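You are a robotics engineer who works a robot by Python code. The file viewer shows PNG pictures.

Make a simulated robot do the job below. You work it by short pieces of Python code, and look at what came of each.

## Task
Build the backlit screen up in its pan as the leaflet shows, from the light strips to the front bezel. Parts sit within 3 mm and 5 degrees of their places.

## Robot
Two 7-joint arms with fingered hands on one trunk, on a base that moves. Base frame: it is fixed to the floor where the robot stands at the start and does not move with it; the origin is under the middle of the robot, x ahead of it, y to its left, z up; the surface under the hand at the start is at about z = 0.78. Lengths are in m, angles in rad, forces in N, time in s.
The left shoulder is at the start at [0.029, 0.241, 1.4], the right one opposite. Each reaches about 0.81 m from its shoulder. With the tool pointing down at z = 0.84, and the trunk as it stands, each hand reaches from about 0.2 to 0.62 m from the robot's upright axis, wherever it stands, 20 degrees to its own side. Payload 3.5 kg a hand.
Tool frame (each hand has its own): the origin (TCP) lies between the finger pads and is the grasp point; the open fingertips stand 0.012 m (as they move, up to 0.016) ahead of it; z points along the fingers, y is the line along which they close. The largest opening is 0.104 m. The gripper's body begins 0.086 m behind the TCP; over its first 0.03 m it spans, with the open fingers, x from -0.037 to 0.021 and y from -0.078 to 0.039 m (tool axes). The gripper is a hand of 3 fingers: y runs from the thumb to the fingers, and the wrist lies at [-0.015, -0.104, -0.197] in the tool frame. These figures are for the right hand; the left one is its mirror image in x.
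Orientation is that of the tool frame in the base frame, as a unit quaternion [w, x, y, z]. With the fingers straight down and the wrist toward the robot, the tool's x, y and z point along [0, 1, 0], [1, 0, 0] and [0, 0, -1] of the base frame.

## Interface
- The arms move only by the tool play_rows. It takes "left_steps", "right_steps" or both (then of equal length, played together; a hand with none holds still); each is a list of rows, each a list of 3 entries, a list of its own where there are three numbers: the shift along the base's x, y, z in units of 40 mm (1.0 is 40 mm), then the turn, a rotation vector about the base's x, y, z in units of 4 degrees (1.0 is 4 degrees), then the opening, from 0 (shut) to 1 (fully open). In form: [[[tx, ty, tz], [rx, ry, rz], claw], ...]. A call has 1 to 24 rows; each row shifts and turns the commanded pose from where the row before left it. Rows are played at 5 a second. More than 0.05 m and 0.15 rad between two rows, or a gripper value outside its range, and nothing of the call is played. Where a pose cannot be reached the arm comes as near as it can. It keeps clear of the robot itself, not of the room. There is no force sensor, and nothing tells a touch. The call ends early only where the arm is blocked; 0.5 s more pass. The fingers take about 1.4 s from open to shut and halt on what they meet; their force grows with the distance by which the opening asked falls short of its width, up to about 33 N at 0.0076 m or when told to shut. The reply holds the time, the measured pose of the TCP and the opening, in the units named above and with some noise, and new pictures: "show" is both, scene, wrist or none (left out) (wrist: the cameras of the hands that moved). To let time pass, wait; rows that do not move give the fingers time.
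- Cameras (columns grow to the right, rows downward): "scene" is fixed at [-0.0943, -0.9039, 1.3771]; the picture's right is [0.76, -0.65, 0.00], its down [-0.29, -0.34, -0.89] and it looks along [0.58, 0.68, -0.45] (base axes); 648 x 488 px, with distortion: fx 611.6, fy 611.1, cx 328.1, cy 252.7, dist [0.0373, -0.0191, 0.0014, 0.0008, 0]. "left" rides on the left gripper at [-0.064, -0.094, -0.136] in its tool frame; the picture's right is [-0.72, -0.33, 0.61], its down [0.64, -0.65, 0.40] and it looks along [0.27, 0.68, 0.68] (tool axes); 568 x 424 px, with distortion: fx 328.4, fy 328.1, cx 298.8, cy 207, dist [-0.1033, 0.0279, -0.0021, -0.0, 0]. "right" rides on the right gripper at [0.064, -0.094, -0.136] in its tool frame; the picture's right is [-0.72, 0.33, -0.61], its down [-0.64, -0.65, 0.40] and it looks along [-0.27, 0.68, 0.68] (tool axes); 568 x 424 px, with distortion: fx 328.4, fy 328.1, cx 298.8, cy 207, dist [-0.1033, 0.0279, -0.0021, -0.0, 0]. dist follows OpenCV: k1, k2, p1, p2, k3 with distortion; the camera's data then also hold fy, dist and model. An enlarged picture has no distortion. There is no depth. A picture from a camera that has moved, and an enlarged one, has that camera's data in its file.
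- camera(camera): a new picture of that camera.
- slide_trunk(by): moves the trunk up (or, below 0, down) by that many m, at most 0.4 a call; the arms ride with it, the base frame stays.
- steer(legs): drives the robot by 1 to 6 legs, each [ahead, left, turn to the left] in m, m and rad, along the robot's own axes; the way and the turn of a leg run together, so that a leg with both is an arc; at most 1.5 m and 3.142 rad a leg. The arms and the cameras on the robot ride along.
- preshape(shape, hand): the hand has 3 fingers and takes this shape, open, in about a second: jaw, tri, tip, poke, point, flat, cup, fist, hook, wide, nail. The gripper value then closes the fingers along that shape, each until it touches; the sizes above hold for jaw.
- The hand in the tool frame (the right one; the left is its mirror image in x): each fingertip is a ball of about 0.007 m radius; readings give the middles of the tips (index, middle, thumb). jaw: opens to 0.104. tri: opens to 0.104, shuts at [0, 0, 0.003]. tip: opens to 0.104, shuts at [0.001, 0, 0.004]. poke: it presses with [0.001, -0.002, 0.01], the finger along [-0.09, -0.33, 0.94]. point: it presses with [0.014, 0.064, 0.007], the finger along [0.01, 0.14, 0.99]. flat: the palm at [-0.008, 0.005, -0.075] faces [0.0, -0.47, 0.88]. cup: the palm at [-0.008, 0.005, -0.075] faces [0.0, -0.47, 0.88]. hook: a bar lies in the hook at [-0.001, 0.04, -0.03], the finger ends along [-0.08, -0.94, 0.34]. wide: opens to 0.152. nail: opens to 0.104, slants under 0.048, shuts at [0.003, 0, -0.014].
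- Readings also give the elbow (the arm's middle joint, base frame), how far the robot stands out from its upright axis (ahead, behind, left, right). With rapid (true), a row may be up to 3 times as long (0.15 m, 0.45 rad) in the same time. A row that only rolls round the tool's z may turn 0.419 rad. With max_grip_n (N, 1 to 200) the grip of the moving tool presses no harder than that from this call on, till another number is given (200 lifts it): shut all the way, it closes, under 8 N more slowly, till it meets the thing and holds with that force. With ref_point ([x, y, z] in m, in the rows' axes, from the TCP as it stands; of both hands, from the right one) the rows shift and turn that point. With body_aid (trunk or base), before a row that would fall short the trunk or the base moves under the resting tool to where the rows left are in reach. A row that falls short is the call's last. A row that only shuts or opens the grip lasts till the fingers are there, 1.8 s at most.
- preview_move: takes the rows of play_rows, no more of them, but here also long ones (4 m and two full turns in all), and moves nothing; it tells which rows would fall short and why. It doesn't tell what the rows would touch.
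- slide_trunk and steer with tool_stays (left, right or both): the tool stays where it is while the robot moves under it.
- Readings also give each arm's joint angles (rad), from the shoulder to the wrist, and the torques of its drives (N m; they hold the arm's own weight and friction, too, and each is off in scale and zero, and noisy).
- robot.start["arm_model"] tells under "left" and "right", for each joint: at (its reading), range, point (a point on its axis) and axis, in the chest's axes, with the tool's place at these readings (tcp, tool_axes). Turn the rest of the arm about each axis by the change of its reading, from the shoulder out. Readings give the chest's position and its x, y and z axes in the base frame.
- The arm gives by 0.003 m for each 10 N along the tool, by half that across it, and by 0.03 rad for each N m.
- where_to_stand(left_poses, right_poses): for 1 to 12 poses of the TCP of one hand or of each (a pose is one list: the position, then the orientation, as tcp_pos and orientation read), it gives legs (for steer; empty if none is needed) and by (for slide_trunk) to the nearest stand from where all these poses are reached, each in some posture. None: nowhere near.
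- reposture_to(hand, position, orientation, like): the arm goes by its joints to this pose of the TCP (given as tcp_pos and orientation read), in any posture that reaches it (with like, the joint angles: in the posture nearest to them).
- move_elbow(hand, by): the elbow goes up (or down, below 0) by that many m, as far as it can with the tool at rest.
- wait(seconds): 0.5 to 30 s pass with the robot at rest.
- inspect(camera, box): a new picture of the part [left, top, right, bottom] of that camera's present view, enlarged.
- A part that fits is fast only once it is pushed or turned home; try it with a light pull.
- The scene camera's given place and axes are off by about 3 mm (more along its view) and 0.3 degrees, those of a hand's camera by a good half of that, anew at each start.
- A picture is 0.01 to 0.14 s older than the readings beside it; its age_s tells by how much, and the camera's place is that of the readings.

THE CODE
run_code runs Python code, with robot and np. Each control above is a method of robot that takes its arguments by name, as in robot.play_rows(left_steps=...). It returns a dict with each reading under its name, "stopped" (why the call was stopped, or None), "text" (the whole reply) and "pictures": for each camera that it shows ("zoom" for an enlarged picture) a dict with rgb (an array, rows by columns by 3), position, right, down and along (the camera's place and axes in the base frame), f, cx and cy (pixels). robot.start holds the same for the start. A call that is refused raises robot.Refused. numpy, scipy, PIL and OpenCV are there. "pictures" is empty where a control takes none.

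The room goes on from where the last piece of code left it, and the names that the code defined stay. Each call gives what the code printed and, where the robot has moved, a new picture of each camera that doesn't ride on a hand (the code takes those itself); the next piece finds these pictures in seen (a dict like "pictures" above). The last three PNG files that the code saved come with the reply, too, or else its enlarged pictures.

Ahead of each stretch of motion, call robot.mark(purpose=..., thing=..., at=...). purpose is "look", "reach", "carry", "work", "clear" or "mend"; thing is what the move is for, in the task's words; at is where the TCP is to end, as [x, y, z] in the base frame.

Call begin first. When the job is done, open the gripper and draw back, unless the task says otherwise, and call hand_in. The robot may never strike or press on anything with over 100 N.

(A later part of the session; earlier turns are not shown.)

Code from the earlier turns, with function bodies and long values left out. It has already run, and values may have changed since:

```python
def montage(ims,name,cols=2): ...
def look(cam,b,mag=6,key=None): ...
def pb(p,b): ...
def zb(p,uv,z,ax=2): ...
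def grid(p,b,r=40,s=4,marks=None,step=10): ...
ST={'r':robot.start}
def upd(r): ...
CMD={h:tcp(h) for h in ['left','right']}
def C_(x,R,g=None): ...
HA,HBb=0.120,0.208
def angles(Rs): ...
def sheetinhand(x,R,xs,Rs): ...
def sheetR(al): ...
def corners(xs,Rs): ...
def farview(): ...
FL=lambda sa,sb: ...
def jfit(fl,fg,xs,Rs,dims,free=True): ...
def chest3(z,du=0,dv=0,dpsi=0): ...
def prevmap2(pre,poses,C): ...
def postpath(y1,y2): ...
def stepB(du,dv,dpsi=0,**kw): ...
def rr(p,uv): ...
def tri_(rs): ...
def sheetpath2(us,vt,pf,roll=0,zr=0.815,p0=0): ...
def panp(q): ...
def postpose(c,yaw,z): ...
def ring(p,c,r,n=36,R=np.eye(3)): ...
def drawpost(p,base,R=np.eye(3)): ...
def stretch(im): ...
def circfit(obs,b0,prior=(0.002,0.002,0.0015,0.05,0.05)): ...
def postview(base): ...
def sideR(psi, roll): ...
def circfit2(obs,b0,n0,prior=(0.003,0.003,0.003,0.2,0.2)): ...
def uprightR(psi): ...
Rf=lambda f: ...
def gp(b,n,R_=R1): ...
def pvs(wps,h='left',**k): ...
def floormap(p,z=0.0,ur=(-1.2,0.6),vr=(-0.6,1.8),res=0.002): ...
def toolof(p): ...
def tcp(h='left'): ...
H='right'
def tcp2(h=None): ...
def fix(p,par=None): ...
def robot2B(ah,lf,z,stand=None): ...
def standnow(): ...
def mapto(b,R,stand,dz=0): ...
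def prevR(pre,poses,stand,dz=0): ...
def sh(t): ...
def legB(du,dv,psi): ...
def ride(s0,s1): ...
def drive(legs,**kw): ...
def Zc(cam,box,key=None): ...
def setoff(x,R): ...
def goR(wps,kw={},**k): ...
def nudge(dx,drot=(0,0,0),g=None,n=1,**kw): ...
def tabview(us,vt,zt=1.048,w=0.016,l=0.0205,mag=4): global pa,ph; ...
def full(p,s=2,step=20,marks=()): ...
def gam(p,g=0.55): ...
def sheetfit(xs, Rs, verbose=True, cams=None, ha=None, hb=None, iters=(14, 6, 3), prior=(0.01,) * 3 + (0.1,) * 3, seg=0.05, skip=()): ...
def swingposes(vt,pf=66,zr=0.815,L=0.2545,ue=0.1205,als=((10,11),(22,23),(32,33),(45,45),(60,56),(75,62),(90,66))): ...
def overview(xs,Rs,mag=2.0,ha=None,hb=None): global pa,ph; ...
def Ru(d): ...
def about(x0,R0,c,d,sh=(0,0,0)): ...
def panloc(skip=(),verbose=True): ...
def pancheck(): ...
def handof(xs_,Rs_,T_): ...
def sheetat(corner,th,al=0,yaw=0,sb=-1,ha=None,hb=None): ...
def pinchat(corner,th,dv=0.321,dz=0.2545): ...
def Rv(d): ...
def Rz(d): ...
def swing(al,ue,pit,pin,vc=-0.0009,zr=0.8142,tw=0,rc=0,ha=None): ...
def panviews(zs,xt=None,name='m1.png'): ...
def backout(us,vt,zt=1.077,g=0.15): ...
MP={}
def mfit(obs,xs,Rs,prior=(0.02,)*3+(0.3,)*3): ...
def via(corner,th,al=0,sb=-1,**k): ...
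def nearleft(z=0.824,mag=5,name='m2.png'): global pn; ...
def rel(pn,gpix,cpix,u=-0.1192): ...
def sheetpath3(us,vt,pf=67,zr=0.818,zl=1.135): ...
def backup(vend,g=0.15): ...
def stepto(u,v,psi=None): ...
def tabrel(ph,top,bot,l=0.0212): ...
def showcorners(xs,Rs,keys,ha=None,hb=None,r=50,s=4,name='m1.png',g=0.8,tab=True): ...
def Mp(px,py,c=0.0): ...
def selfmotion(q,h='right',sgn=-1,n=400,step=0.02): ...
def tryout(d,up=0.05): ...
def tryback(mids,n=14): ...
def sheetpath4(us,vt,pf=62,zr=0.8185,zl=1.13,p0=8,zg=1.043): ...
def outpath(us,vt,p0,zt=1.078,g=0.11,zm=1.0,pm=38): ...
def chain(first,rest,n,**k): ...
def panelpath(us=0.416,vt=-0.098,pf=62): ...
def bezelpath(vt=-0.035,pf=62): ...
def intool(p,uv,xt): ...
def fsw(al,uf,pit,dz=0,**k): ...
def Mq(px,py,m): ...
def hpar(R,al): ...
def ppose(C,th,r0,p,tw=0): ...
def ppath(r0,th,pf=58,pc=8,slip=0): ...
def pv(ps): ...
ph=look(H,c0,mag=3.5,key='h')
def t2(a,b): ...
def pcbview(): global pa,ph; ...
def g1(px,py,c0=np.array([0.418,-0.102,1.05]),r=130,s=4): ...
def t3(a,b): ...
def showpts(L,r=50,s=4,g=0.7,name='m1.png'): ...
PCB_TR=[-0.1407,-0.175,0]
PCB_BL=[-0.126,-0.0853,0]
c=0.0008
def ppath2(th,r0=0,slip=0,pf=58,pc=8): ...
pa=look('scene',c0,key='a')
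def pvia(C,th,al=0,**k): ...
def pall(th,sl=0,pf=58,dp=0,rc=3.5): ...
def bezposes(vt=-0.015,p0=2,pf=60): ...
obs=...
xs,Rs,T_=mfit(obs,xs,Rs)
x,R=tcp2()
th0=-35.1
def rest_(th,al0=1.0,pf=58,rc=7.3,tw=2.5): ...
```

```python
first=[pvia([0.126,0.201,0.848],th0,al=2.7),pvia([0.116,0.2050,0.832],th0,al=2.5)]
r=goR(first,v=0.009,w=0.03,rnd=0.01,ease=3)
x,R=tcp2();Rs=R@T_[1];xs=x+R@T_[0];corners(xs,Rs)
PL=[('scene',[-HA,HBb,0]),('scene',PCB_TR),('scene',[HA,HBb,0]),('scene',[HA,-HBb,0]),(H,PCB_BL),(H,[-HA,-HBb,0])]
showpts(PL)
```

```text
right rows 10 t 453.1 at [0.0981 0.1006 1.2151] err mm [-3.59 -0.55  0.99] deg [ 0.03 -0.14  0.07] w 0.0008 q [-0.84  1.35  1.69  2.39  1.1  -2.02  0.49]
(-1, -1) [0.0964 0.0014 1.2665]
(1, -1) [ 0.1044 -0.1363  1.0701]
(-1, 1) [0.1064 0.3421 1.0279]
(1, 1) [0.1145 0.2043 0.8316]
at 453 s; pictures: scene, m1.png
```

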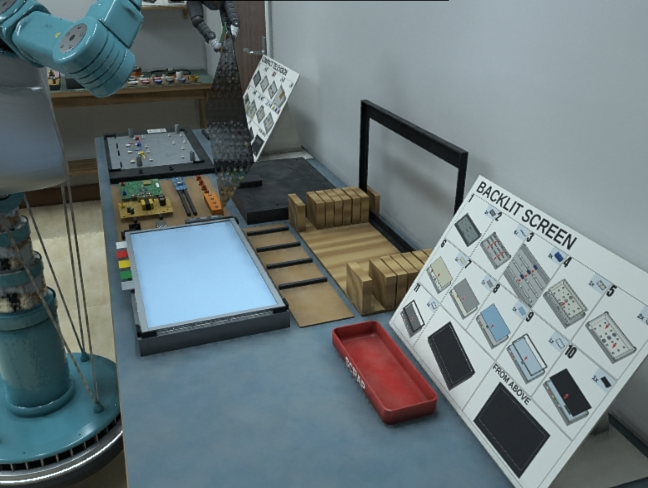

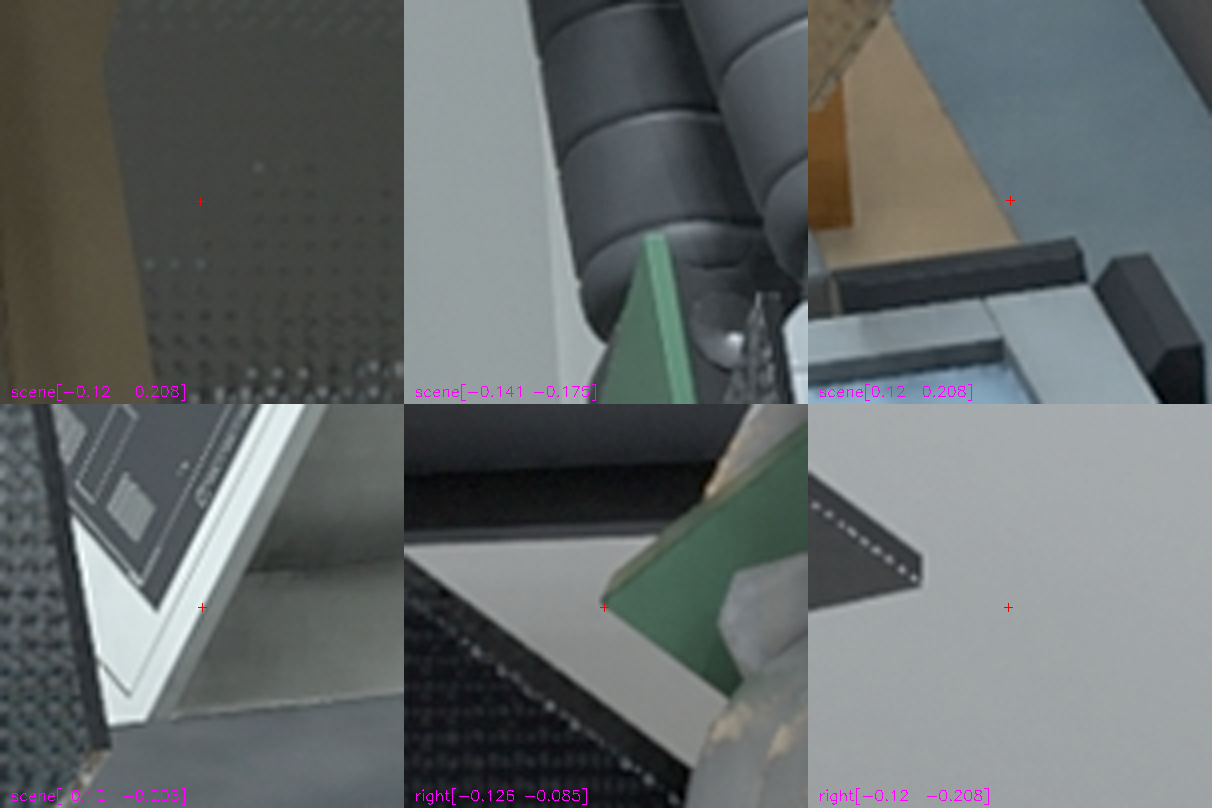

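```python
obs=[Mp(104,65,-c),Mp(645,237,-c),Mp(664,235,c),Mp(89,752,-c),Mp(110,748,c),Mp(601,600,-c),Mp(921,586,-c),Mp(921,555,c)]
xs,Rs,T_=mfit(obs,xs,Rs)
showpts(PL)
```

```text
fit res mm [0.26 0.5  0.6  0.62 0.5  0.54 0.29 0.29]
sheet [0.0993 0.1106 1.0496] (np.float64(-0.23), array([-32.23,  -0.08,  -0.16])) pinch in sheet mm [-131.7  -96.9   -1.5] turn in hand [-4.44  6.02 -1.69]
(-1, -1) [ 0.099  -0.0014  1.2621]
(1, -1) [ 0.0982 -0.1294  1.059 ]
(-1, 1) [0.1003 0.3505 1.0402]
(1, 1) [0.0995 0.2225 0.8372]
at 453 s; pictures: m1.png
```

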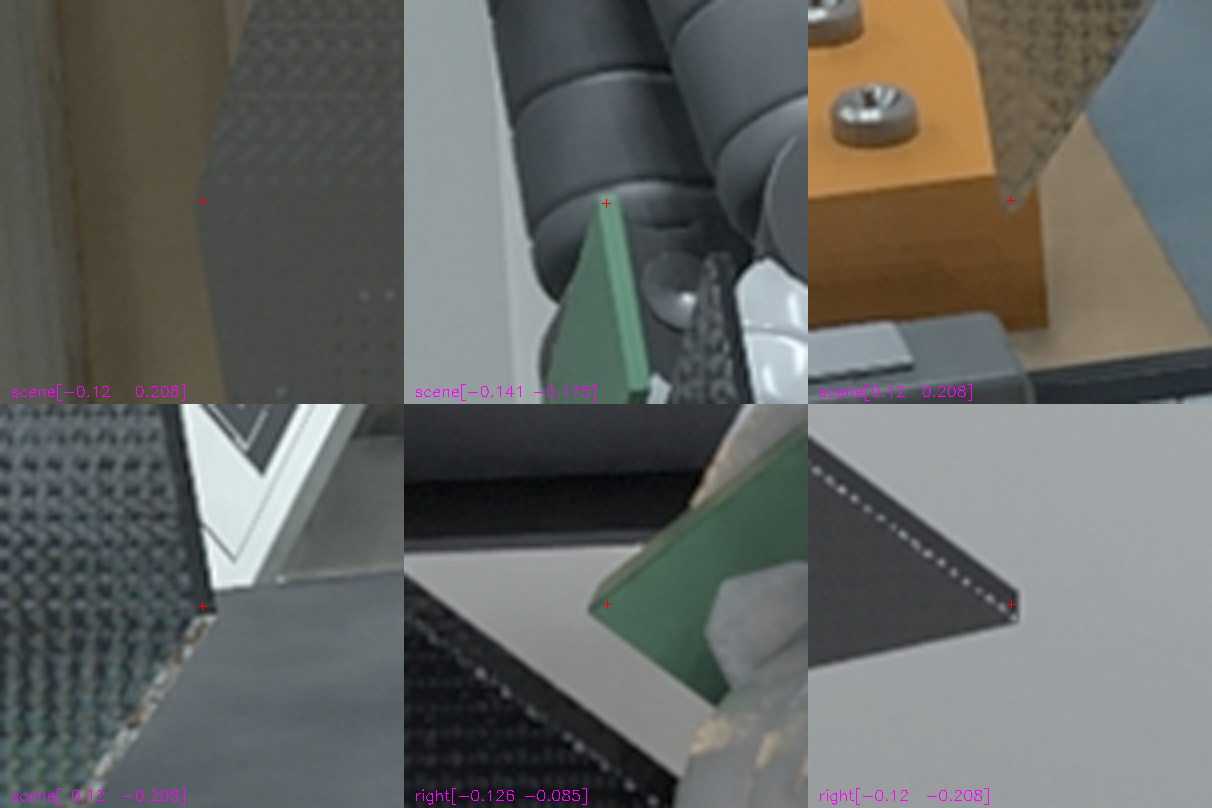

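```python
ims=[]
cc=xs+Rs@[HA,HBb,0]
for i in range(6):
    r=upd(robot.wait(seconds=0.5))
    p=look('scene',cc+[0.004,-0.004,0],key='w');ims.append(grid(gam(p,0.8),cc+[0.004,-0.004,0],66,3,marks=[pb(p,cc)],step=20));print(r['time'])
montage(ims,'m2.png',cols=3)
x,R=tcp2();showpts(PL)
```

```text
453.6
454.1
454.6
455.1
455.7
456.2
at 456 s; pictures: scene, m2.png, m1.png
```

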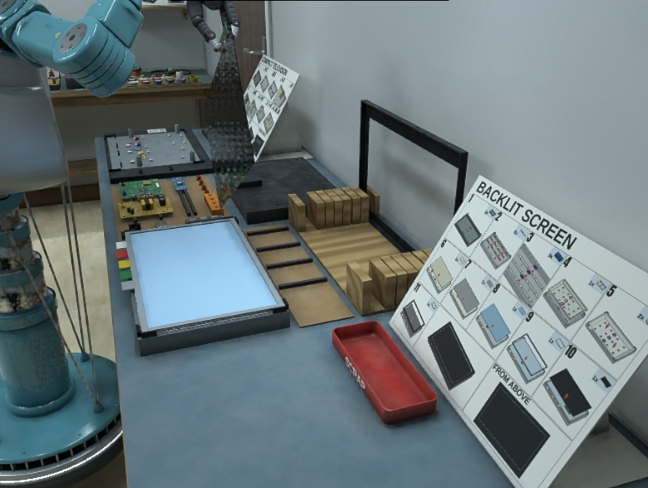

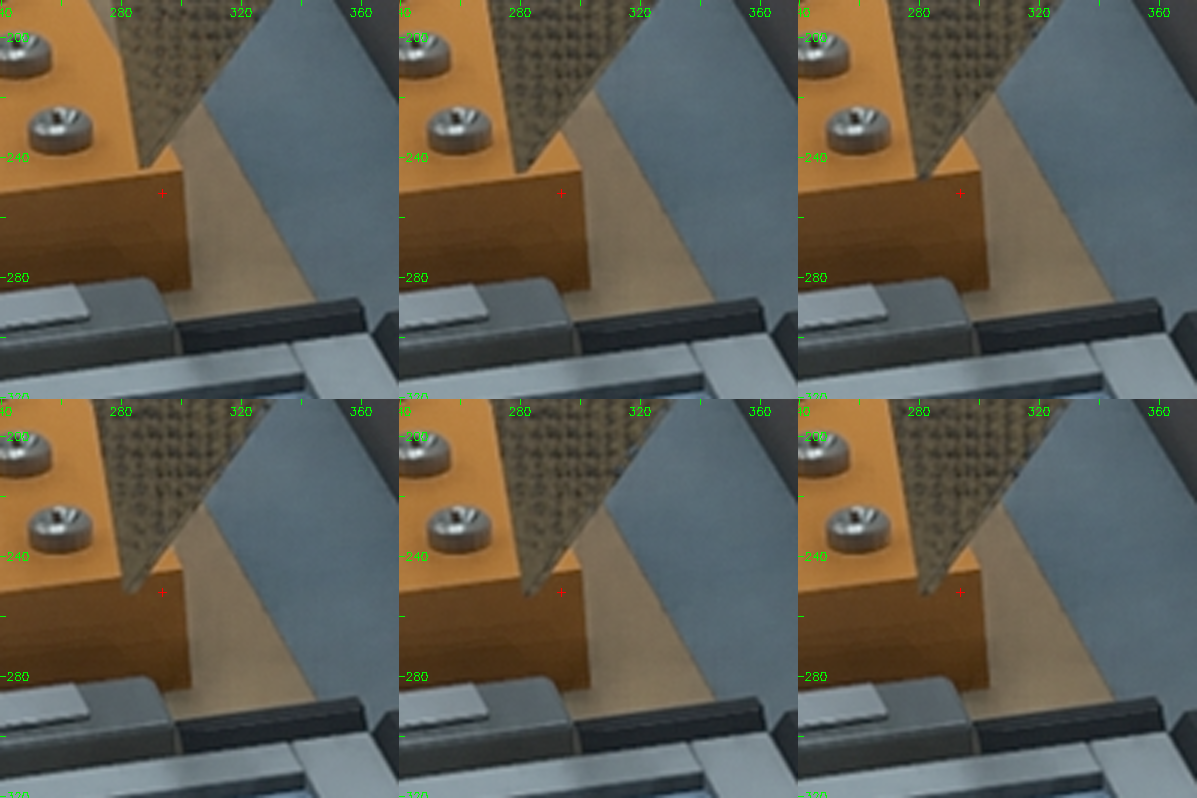

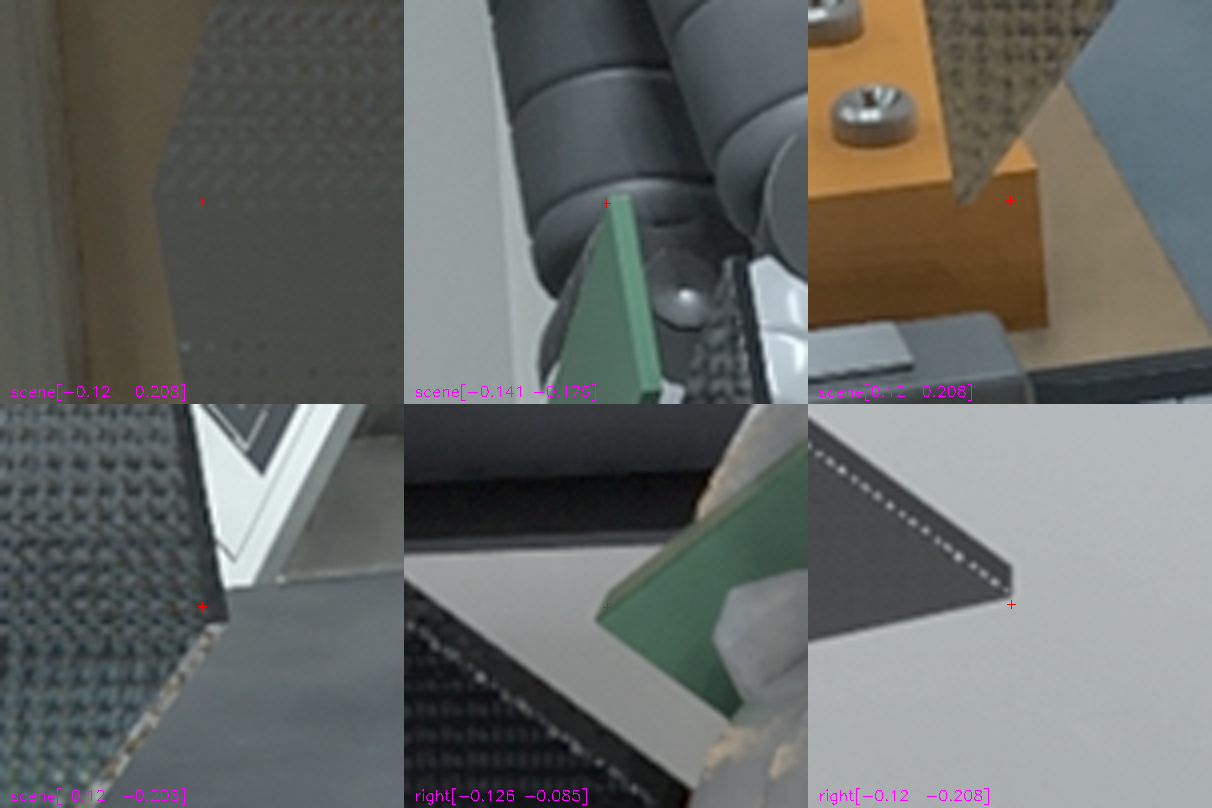

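```python
obs=[Mp(152,191,-c),Mp(610,197,-c),Mp(629,195,c),Mp(957,205,-c),Mp(969,203,c),Mp(208,625,-c),Mp(228,621,c),Mp(597,618,-c),Mp(1010,596,-c),Mp(1011,566,c)]
xs,Rs,T_=mfit(obs,xs,Rs)
print(ST['r']['right_joint angles'],robot.start['arm_model']['right']['range'])
```

```text
fit res mm [0.52 0.66 0.8  0.52 0.51 0.68 0.53 0.62 0.12 0.19]
sheet [0.0977 0.1107 1.0497] (np.float64(-0.35), array([-32.05,   0.11,   0.58])) pinch in sheet mm [-132.1  -96.6   -1.4] turn in hand [-4.26  6.14 -0.94]
(-1, -1) [ 0.1004 -0.0019  1.2618]
(1, -1) [ 0.0991 -0.1292  1.0584]
(-1, 1) [0.0962 0.3507 1.041 ]
(1, 1) [0.0949 0.2233 0.8376]
[-0.838, 1.349, 1.689, 2.391, 1.098, -2.016, 0.492] [[-1.15192, 2.96706], [-0.40143, 2.56563], [-2.56563, 2.56563], [0.03491, 2.51327], [-2.86234, 2.86234], [-2.00713, 2.00713], [-3.00197, 3.00197]]
at 456 s; pictures: none, as the robot has not moved
```

```python
x,R=tcp2();setoff(x,R);th0=-32.05
w=[pvia([0.112,0.2085,0.833],th0,al=-0.35,yaw=0.4),pvia([0.1160,0.2050,0.8268],th0,al=-0.35,yaw=0.3)]
r=goR(w,v=0.005,w=0.03,rnd=0.01,ease=4)
r=upd(robot.wait(seconds=1.2))
x,R=tcp2();Rs=R@T_[1];xs=x+R@T_[0];corners(xs,Rs)
showpts(PL)
```

```text
right rows 10 t 458.5 at [0.1184 0.0834 1.2051] err mm [-2.94  0.61  1.81] deg [ 0.16  0.09 -0.06] w 0.0008 q [-0.86  1.31  1.64  2.33  1.03 -1.92  0.42]
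(-1, -1) [ 0.1207 -0.0186  1.2513]
(1, -1) [ 0.1192 -0.1456  1.0476]
(-1, 1) [0.1173 0.3343 1.0311]
(1, 1) [0.1158 0.2073 0.8275]
at 460 s; pictures: scene, m1.png
```

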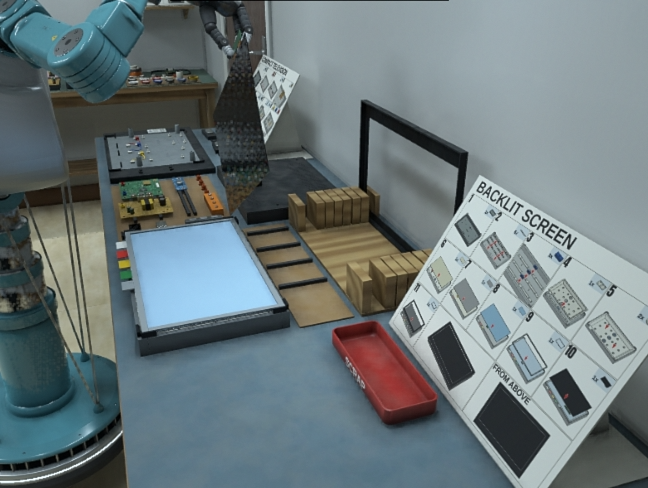

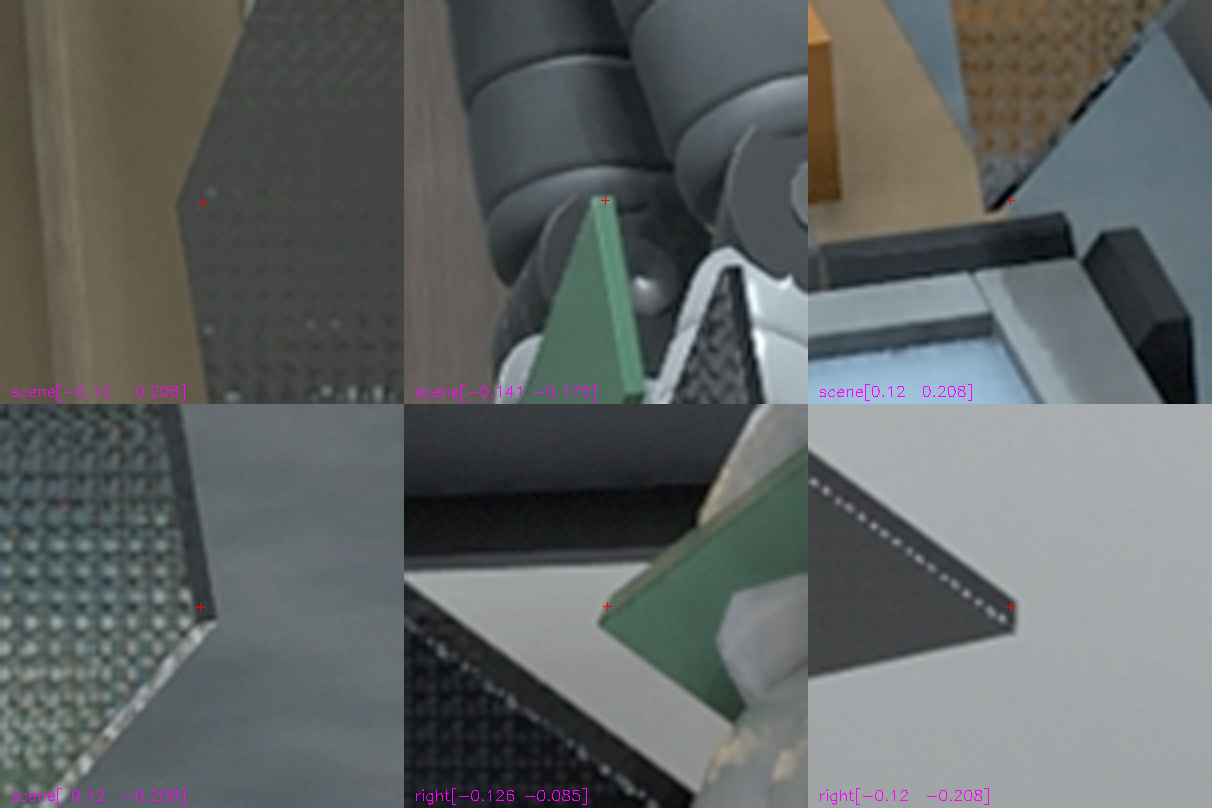

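```python
obs=[Mp(175,208,-c),Mp(593,199,-c),Mp(613,197,c),Mp(985,211,-c),Mp(997,209,c),Mp(195,622,-c),Mp(216,619,c),Mp(599,622,-c),Mp(1014,631,-c),Mp(1015,601,c)]
xs,Rs,T_=mfit(obs,xs,Rs)
p=MP['k'][2][1];print('frame corner seen',zb(p,Mp(1081,257)[1],0.8215))
```

```text
fit res mm [0.11 0.41 0.54 0.31 0.33 0.62 0.56 0.86 0.24 0.34]
sheet [0.1172 0.0938 1.0392] (np.float64(-0.43), array([-31.96,   0.15,   0.75])) pinch in sheet mm [-132.5  -96.2   -0.8] turn in hand [-4.26  6.15 -0.65]
(-1, -1) [ 0.1207 -0.0192  1.2511]
(1, -1) [ 0.1192 -0.1462  1.0475]
(-1, 1) [0.1152 0.3338 1.0309]
(1, 1) [0.1137 0.2067 0.8273]
frame corner seen [0.1218 0.2054 0.8215]
at 460 s; pictures: none, as the robot has not moved
```

```python
x,R=tcp2();setoff(x,R);th0=-31.96
w=[pvia([0.1165,0.2054,0.8245],th0,al=-0.43,yaw=0.75),pvia([0.1167,0.2053,0.8208],th0,al=-0.43,yaw=0.75)]
r=goR(w,n=7,rnd=0.002,ease=3)
x,R=tcp2();Rs=R@T_[1];xs=x+R@T_[0];corners(xs,Rs)
showpts(PL)
```

```text
right rows 7 t 461.2 at [0.1194 0.082  1.1978] err mm [-3.74  0.56  0.95] deg [-0.23 -0.19 -0.28] w 0.0008 q [-0.86  1.29  1.62  2.34  1.01 -1.9   0.42]
(-1, -1) [ 0.1215 -0.0211  1.2452]
(1, -1) [ 0.122  -0.1495  1.0425]
(-1, 1) [0.1177 0.3303 1.0226]
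(1, 1) [0.1182 0.2019 0.8199]
at 461 s; pictures: scene, m1.png
```

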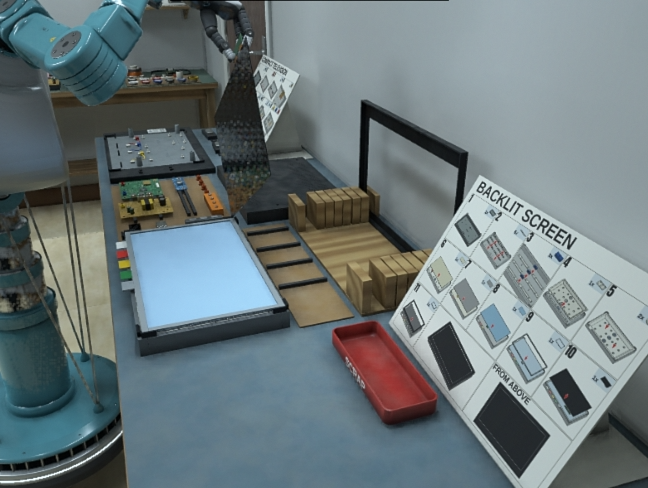

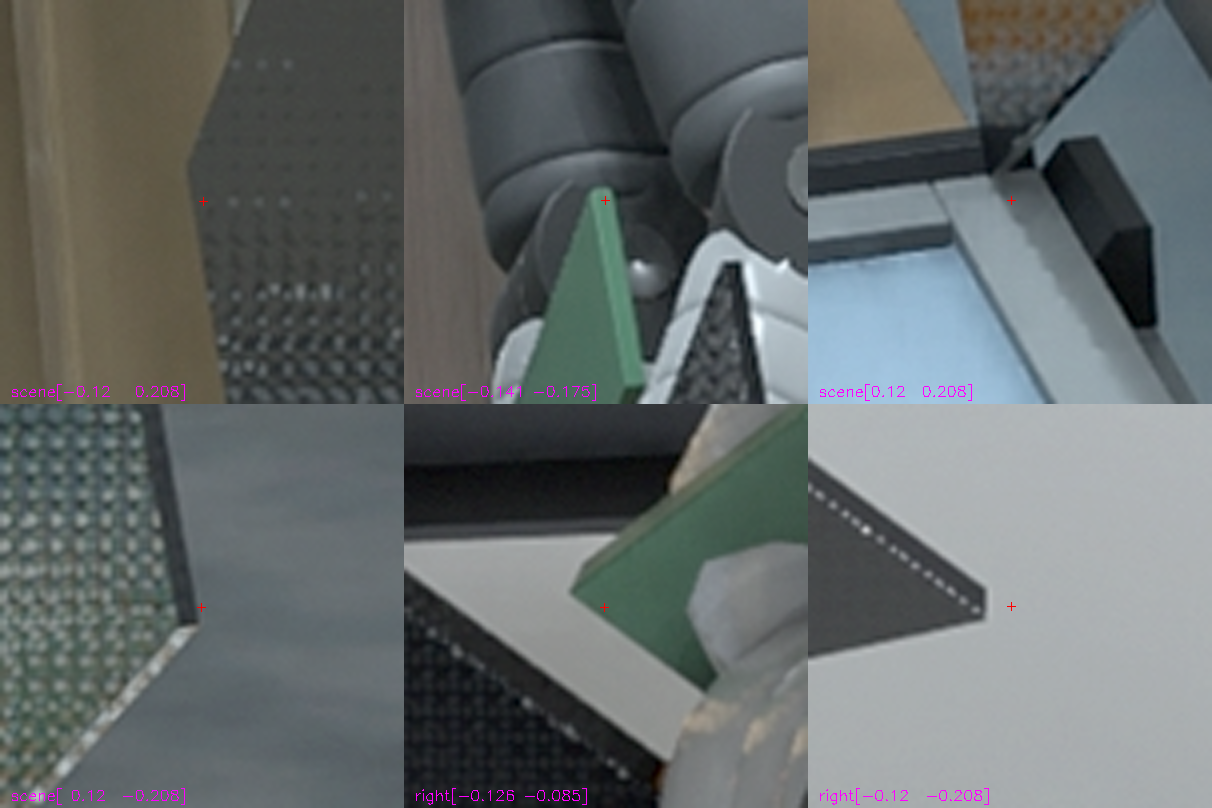

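```python
obs=[Mp(187,166,-c),Mp(591,190,-c),Mp(611,188,c),Mp(992,176,-c),Mp(1003,175,c),Mp(178,628,-c),Mp(199,624,c),Mp(571,591,-c),Mp(985,619,-c),Mp(986,589,c)]
xs,Rs,T_=mfit(obs,xs,Rs)
cn=zb(MP['k'][2][1],Mp(997.5,175.5)[1],0.8215);print(cn)
x,R=tcp2();setoff(x,R);an=angles(Rs);th0=an[1][0]
Cc=np.array([0.5*(cn[0]+(xs+Rs@[HA,HBb,0])[0]),0.2055,0.8212])
w=[pvia(Cc+[0,0.0012*f,0],th0+(-1.6-th0)*f,al=an[0]+(1.5-an[0])*f,yaw=an[1][2]*(1-f)-0.2*f) for f in np.linspace(0,1,8)[1:]]
print('start err',pvia(Cc,th0,al=an[0],yaw=an[1][2])[0]-CMD[H][0])
print(chain(w,rest_(0,1.5,rc=4.2,tw=1)[6:],n=14))
```

```text
fit res mm [0.54 0.97 1.04 0.44 0.54 0.45 0.33 0.57 0.35 0.46]
sheet [0.1196 0.0931 1.0329] (np.float64(0.09), array([-31.86,   0.16,   0.5 ])) pinch in sheet mm [-131.6  -97.2   -0.6] turn in hand [-3.76  6.18 -0.69]
(-1, -1) [ 0.1213 -0.0202  1.2446]
(1, -1) [ 0.1216 -0.1469  1.0407]
(-1, 1) [0.1175 0.3331 1.025 ]
(1, 1) [0.1179 0.2065 0.8212]
[0.1175 0.2046 0.8215]
start err [-0.0021 -0.001   0.    ]
every row is in reach
at 461 s; pictures: scene
```

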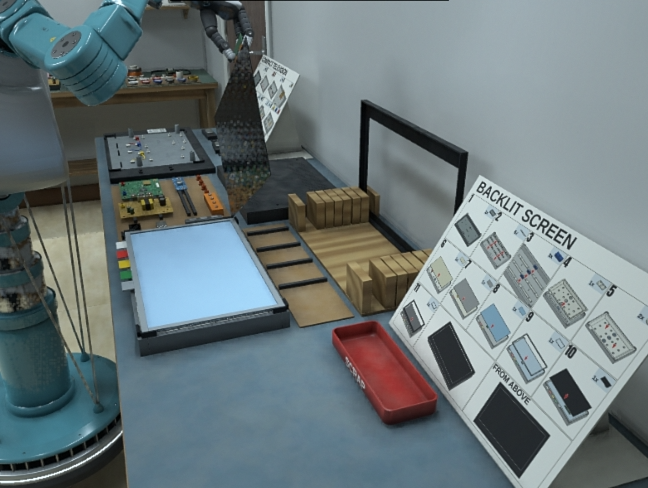

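```python
r=goR(w,v=0.015,w=0.045,rnd=0.01,ease=4)
r=upd(robot.wait(seconds=0.8))
x,R=tcp2();Rs=R@T_[1];xs=x+R@T_[0];corners(xs,Rs)
PL=[('scene',[-HA,-HBb,0]),('scene',PCB_TR),('scene',[HA,HBb,0]),('scene',[HA,-HBb,0]),(H,PCB_BL),(H,[-HA,-HBb,0])]
showpts(PL)
```

```text
right rows 19 t 465.3 at [ 0.1095 -0.0918  1.0845] err mm [-3.07 -0.13  2.2 ] deg [-0.02 -0.09 -0.  ] w 0.0007 q [-0.68  0.83  1.58  1.71  1.3  -1.46 -0.23]
(-1, -1) [ 0.1104 -0.2028  1.0725]
(1, -1) [ 0.1162 -0.2089  0.8327]
(-1, 1) [0.1104 0.2131 1.0619]
(1, 1) [0.1162 0.207  0.822 ]
at 466 s; pictures: scene, m1.png
```

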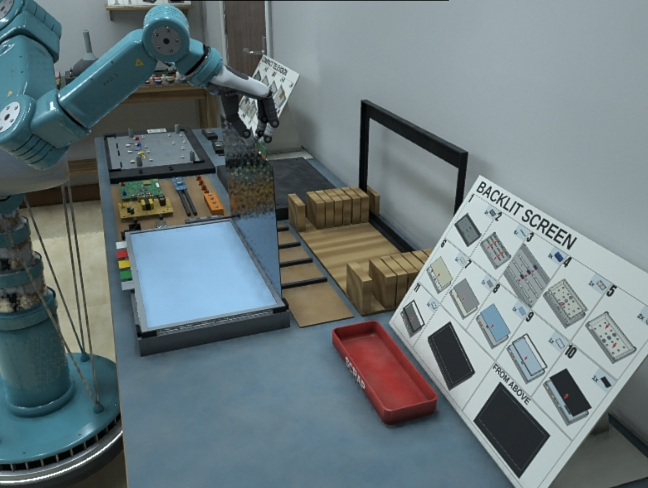

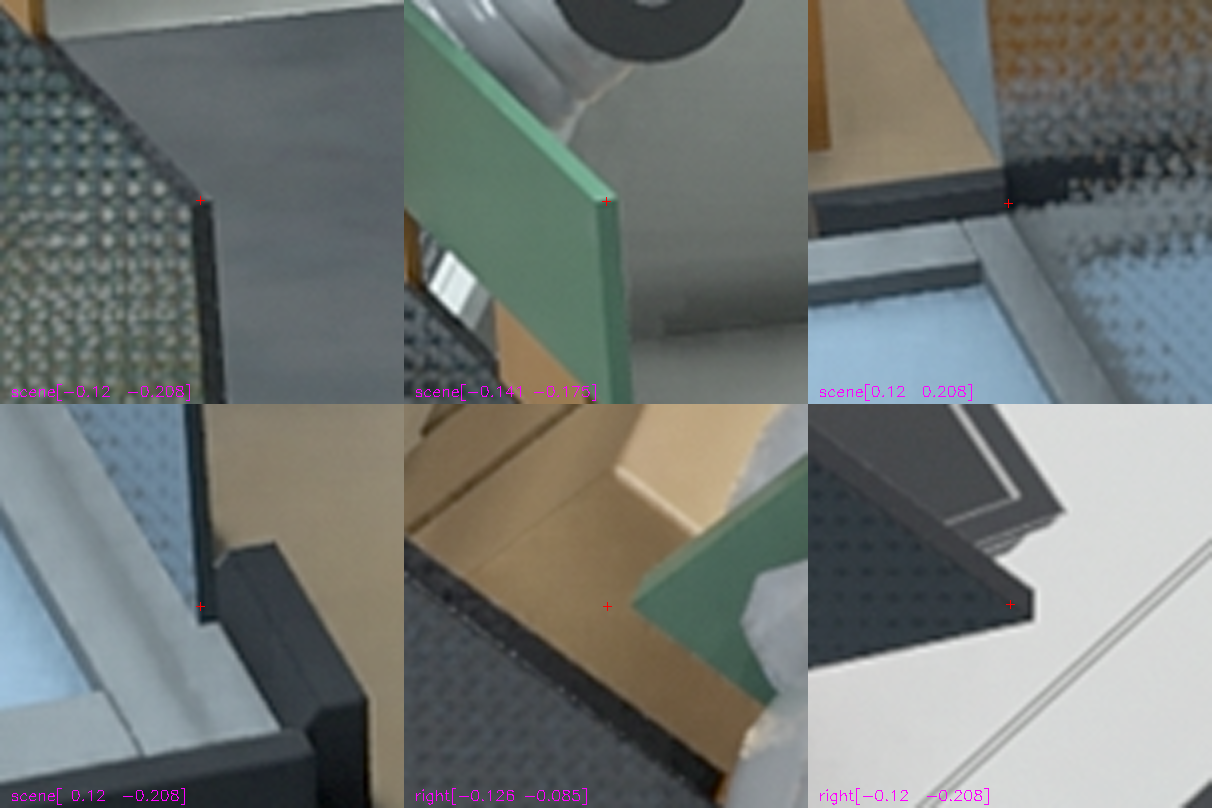

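```python
obs=[Mp(192,205,-c),Mp(213,202,c),Mp(596,202,-c),Mp(618,198,c),Mp(1006,213,-c),Mp(199,624,-c),Mp(219,621,c),Mp(632,604,-c),Mp(1032,620,-c),Mp(1032,590,c)]
xs,Rs,T_=mfit(obs,xs,Rs)
print(zb(MP['k'][2][1],Mp(1006,213)[1],0.8215),zb(MP['k'][3][1],Mp(280,729)[1],0.8215))
```

```text
fit res mm [0.24 0.39 0.35 0.46 0.28 0.65 0.71 1.04 0.41 0.21]
sheet [0.1135 0.0009 0.9471] (np.float64(1.36), array([-1.58, -0.  , -0.06])) pinch in sheet mm [-131.6  -96.3   -0.9] turn in hand [-3.88  6.22 -0.74]
(-1, -1) [ 0.1105 -0.2037  1.0728]
(1, -1) [ 0.1162 -0.2103  0.8329]
(-1, 1) [0.1109 0.2121 1.0613]
(1, 1) [0.1166 0.2055 0.8215]
[0.1157 0.2059 0.8215] [ 0.1217 -0.2094  0.8215]
at 466 s; pictures: none, as the robot has not moved
```

```python
x,R=tcp2();setoff(x,R)
ZS=0.8215
w=[pvia([0.1166,0.2066,0.8212],-0.6,al=1.6),pvia([0.1166,0.2070,0.8210],0,al=2.5)]
r=goR(w,n=6,rnd=0.003,ease=2.5)
x,R=tcp2();Rs=R@T_[1];xs=x+R@T_[0];corners(xs,Rs);print(hpar(R,2.5))
showpts(PL)
```

```text
right rows 6 t 467.6 at [ 0.1033 -0.0967  1.0749] err mm [-4.58  0.6   1.5 ] deg [-0.21  0.09 -0.15] w 0.0007 q [-0.67  0.8   1.58  1.69  1.32 -1.45 -0.27]
(-1, -1) [ 0.1056 -0.2081  1.061 ]
(1, -1) [ 0.1153 -0.2086  0.8212]
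(-1, 1) [0.1064 0.2079 1.0602]
(1, 1) [0.1161 0.2074 0.8204]
[8.5243 0.837  3.7939]
at 468 s; pictures: scene, m1.png
```

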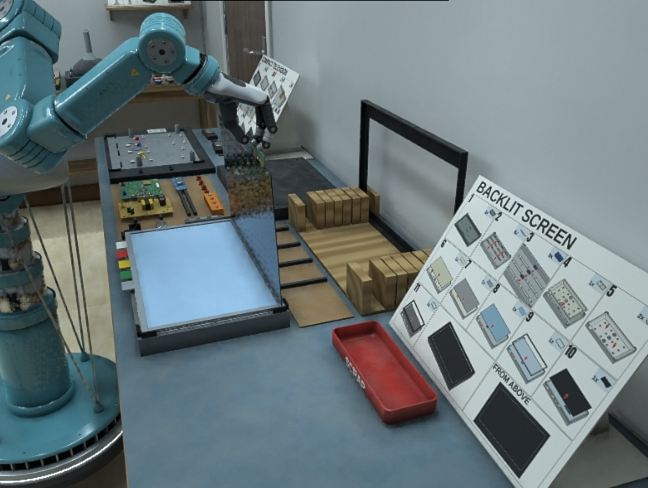

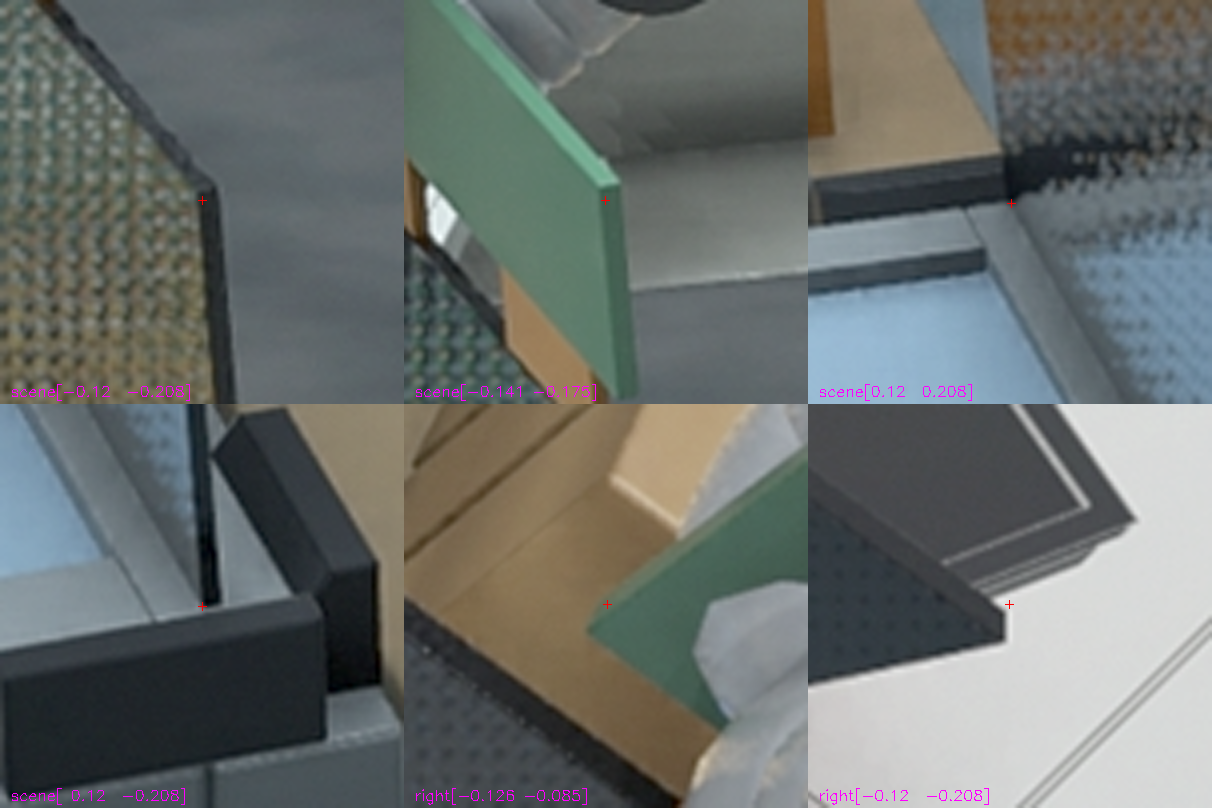

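```python
x,R=tcp2();setoff(x,R)
pin=[-0.1316,-0.0966,0]
def fsw(al,uf,pit,dz=0,**k):
    a=np.radians(al);return C_(*swing(al,uf+0.0008*np.cos(a),pit,pin,zr=ZS+0.0008*np.sin(a)+dz,**k))
tw0=0.8;rc0=3.8
print('start',fsw(2.4,0.1152,8.5,tw=tw0,rc=rc0)[0]-CMD[H][0])
w=[fsw(al,uf,p,dz=-0.0005,tw=tw0,rc=rc0) for al,uf,p in((8,0.1153,13.5),(14,0.1155,19),(24,0.116,28),(35,0.1165,37),(45,0.1172,44),(55,0.118,50))]
print(chain(w,[fsw(al,0.12,p,tw=tw0,rc=rc0) for al,p in((65,53),(75,56),(83,57.5),(90,58))],n=18))
r=goR(w,v=0.016,w=0.06,rnd=0.01,ease=4)
x,R=tcp2();Rs=sheetR(55);xs=x+R@[0,0,0.0035]-Rs@pin
PL=[('scene',[-HA,-HBb,0]),('scene',[-HA,HBb,0]),('scene',[HA,HBb,0]),('scene',[HA,-HBb,0]),(H,PCB_BL),('scene',PCB_TR)]
showpts(PL);corners(xs,Rs)
```

```text
start [ 0.001  -0.0011  0.0006]
every row is in reach
right rows 19 t 472.1 at [-0.0892 -0.098   0.9672] err mm [-2.81  0.46  1.39] deg [-0.16  0.06 -0.22] w 0.0007 q [-0.34  0.06  1.97  1.59  1.89 -1.5  -1.3 ]
(-1, -1) [-0.0768 -0.2097  0.9588]
(1, -1) [ 0.1198 -0.2097  0.8211]
(-1, 1) [-0.0768  0.2063  0.9588]
(1, 1) [0.1198 0.2063 0.8211]
at 472 s; pictures: scene, m1.png
```

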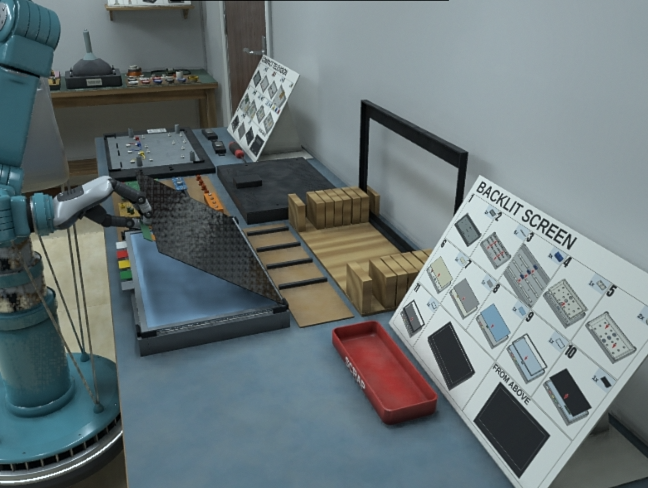

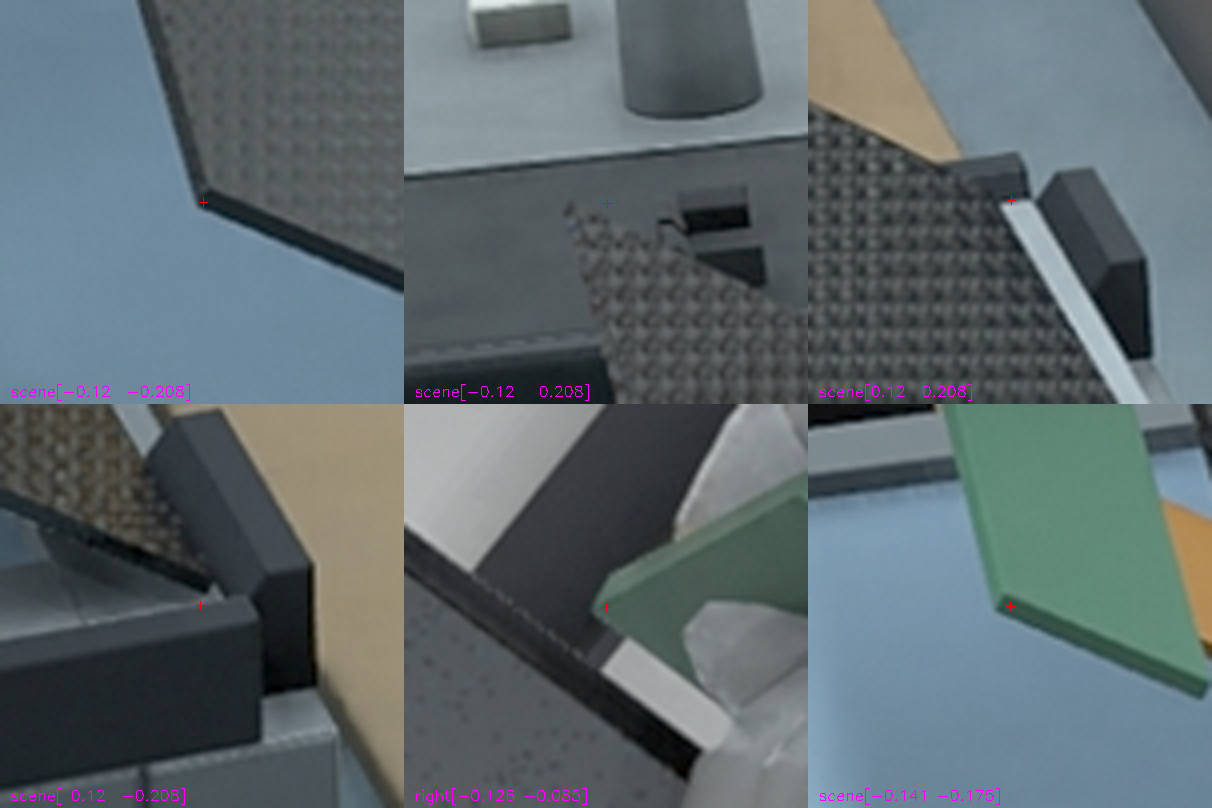

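```python
obs=[Mp(208,190,c),Mp(198,205,-c),Mp(572,200,c),Mp(995,192,c),Mp(216,578,c),Mp(208,592,-c),Mp(592,609,-c),Mp(1005,593,c),Mp(997,606,-c)]
xs,Rs,T_=mfit(obs,xs,Rs);print(hpar(R,55))
```

```text
fit res mm [0.36 0.04 0.79 0.4  0.61 0.7  0.62 0.46 0.49]
sheet [ 0.0204 -0.0011  0.8904] (np.float64(55.24), array([-0.13, -0.  ,  0.38])) pinch in sheet mm [-130.8  -96.7    0.2] turn in hand [-3.59 -5.17 -0.54]
(-1, -1) [-0.0768 -0.2096  0.9593]
(1, -1) [ 0.1204 -0.2086  0.8225]
(-1, 1) [-0.0796  0.2064  0.9584]
(1, 1) [0.1176 0.2074 0.8215]
[50.0344  0.7165  3.7808]
at 472 s; pictures: none, as the robot has not moved
```

```python
x,R=tcp2();setoff(x,R)
pin=[-0.1310,-0.0967,0];rc0=2.4
w=[fsw(65,0.1192,53.5,dz=-0.0003,tw=tw0,rc=3.2),fsw(75,0.1198,56.5,tw=tw0,rc=2.7),fsw(82,0.1201,58,tw=tw0,rc=rc0),fsw(87,0.1203,58.5,tw=tw0,rc=rc0)]
r=goR(w,v=0.015,w=0.07,rnd=0.01,ease=3.5)
x,R=tcp2();Rs=sheetR(87);xs=x+R@[0,0,0.0035]-Rs@pin
panviews(0.822,x,name='m2.png')
showpts(PL);corners(xs,Rs)
```

```text
right rows 13 t 475.3 at [-0.1313 -0.0981  0.8384] err mm [-0.63 -0.4   3.05] deg [-0.24 -1.01 -0.15] w 0.0011 q [-0.34  0.17  2.    0.81  1.97 -1.76 -1.96]
(-1, -1) [-0.1182 -0.2097  0.8365]
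(1, -1) [ 0.1215 -0.2097  0.824 ]
(-1, 1) [-0.1182  0.2063  0.8365]
(1, 1) [0.1215 0.2063 0.824 ]
at 475 s; pictures: scene, m2.png, m1.png
```

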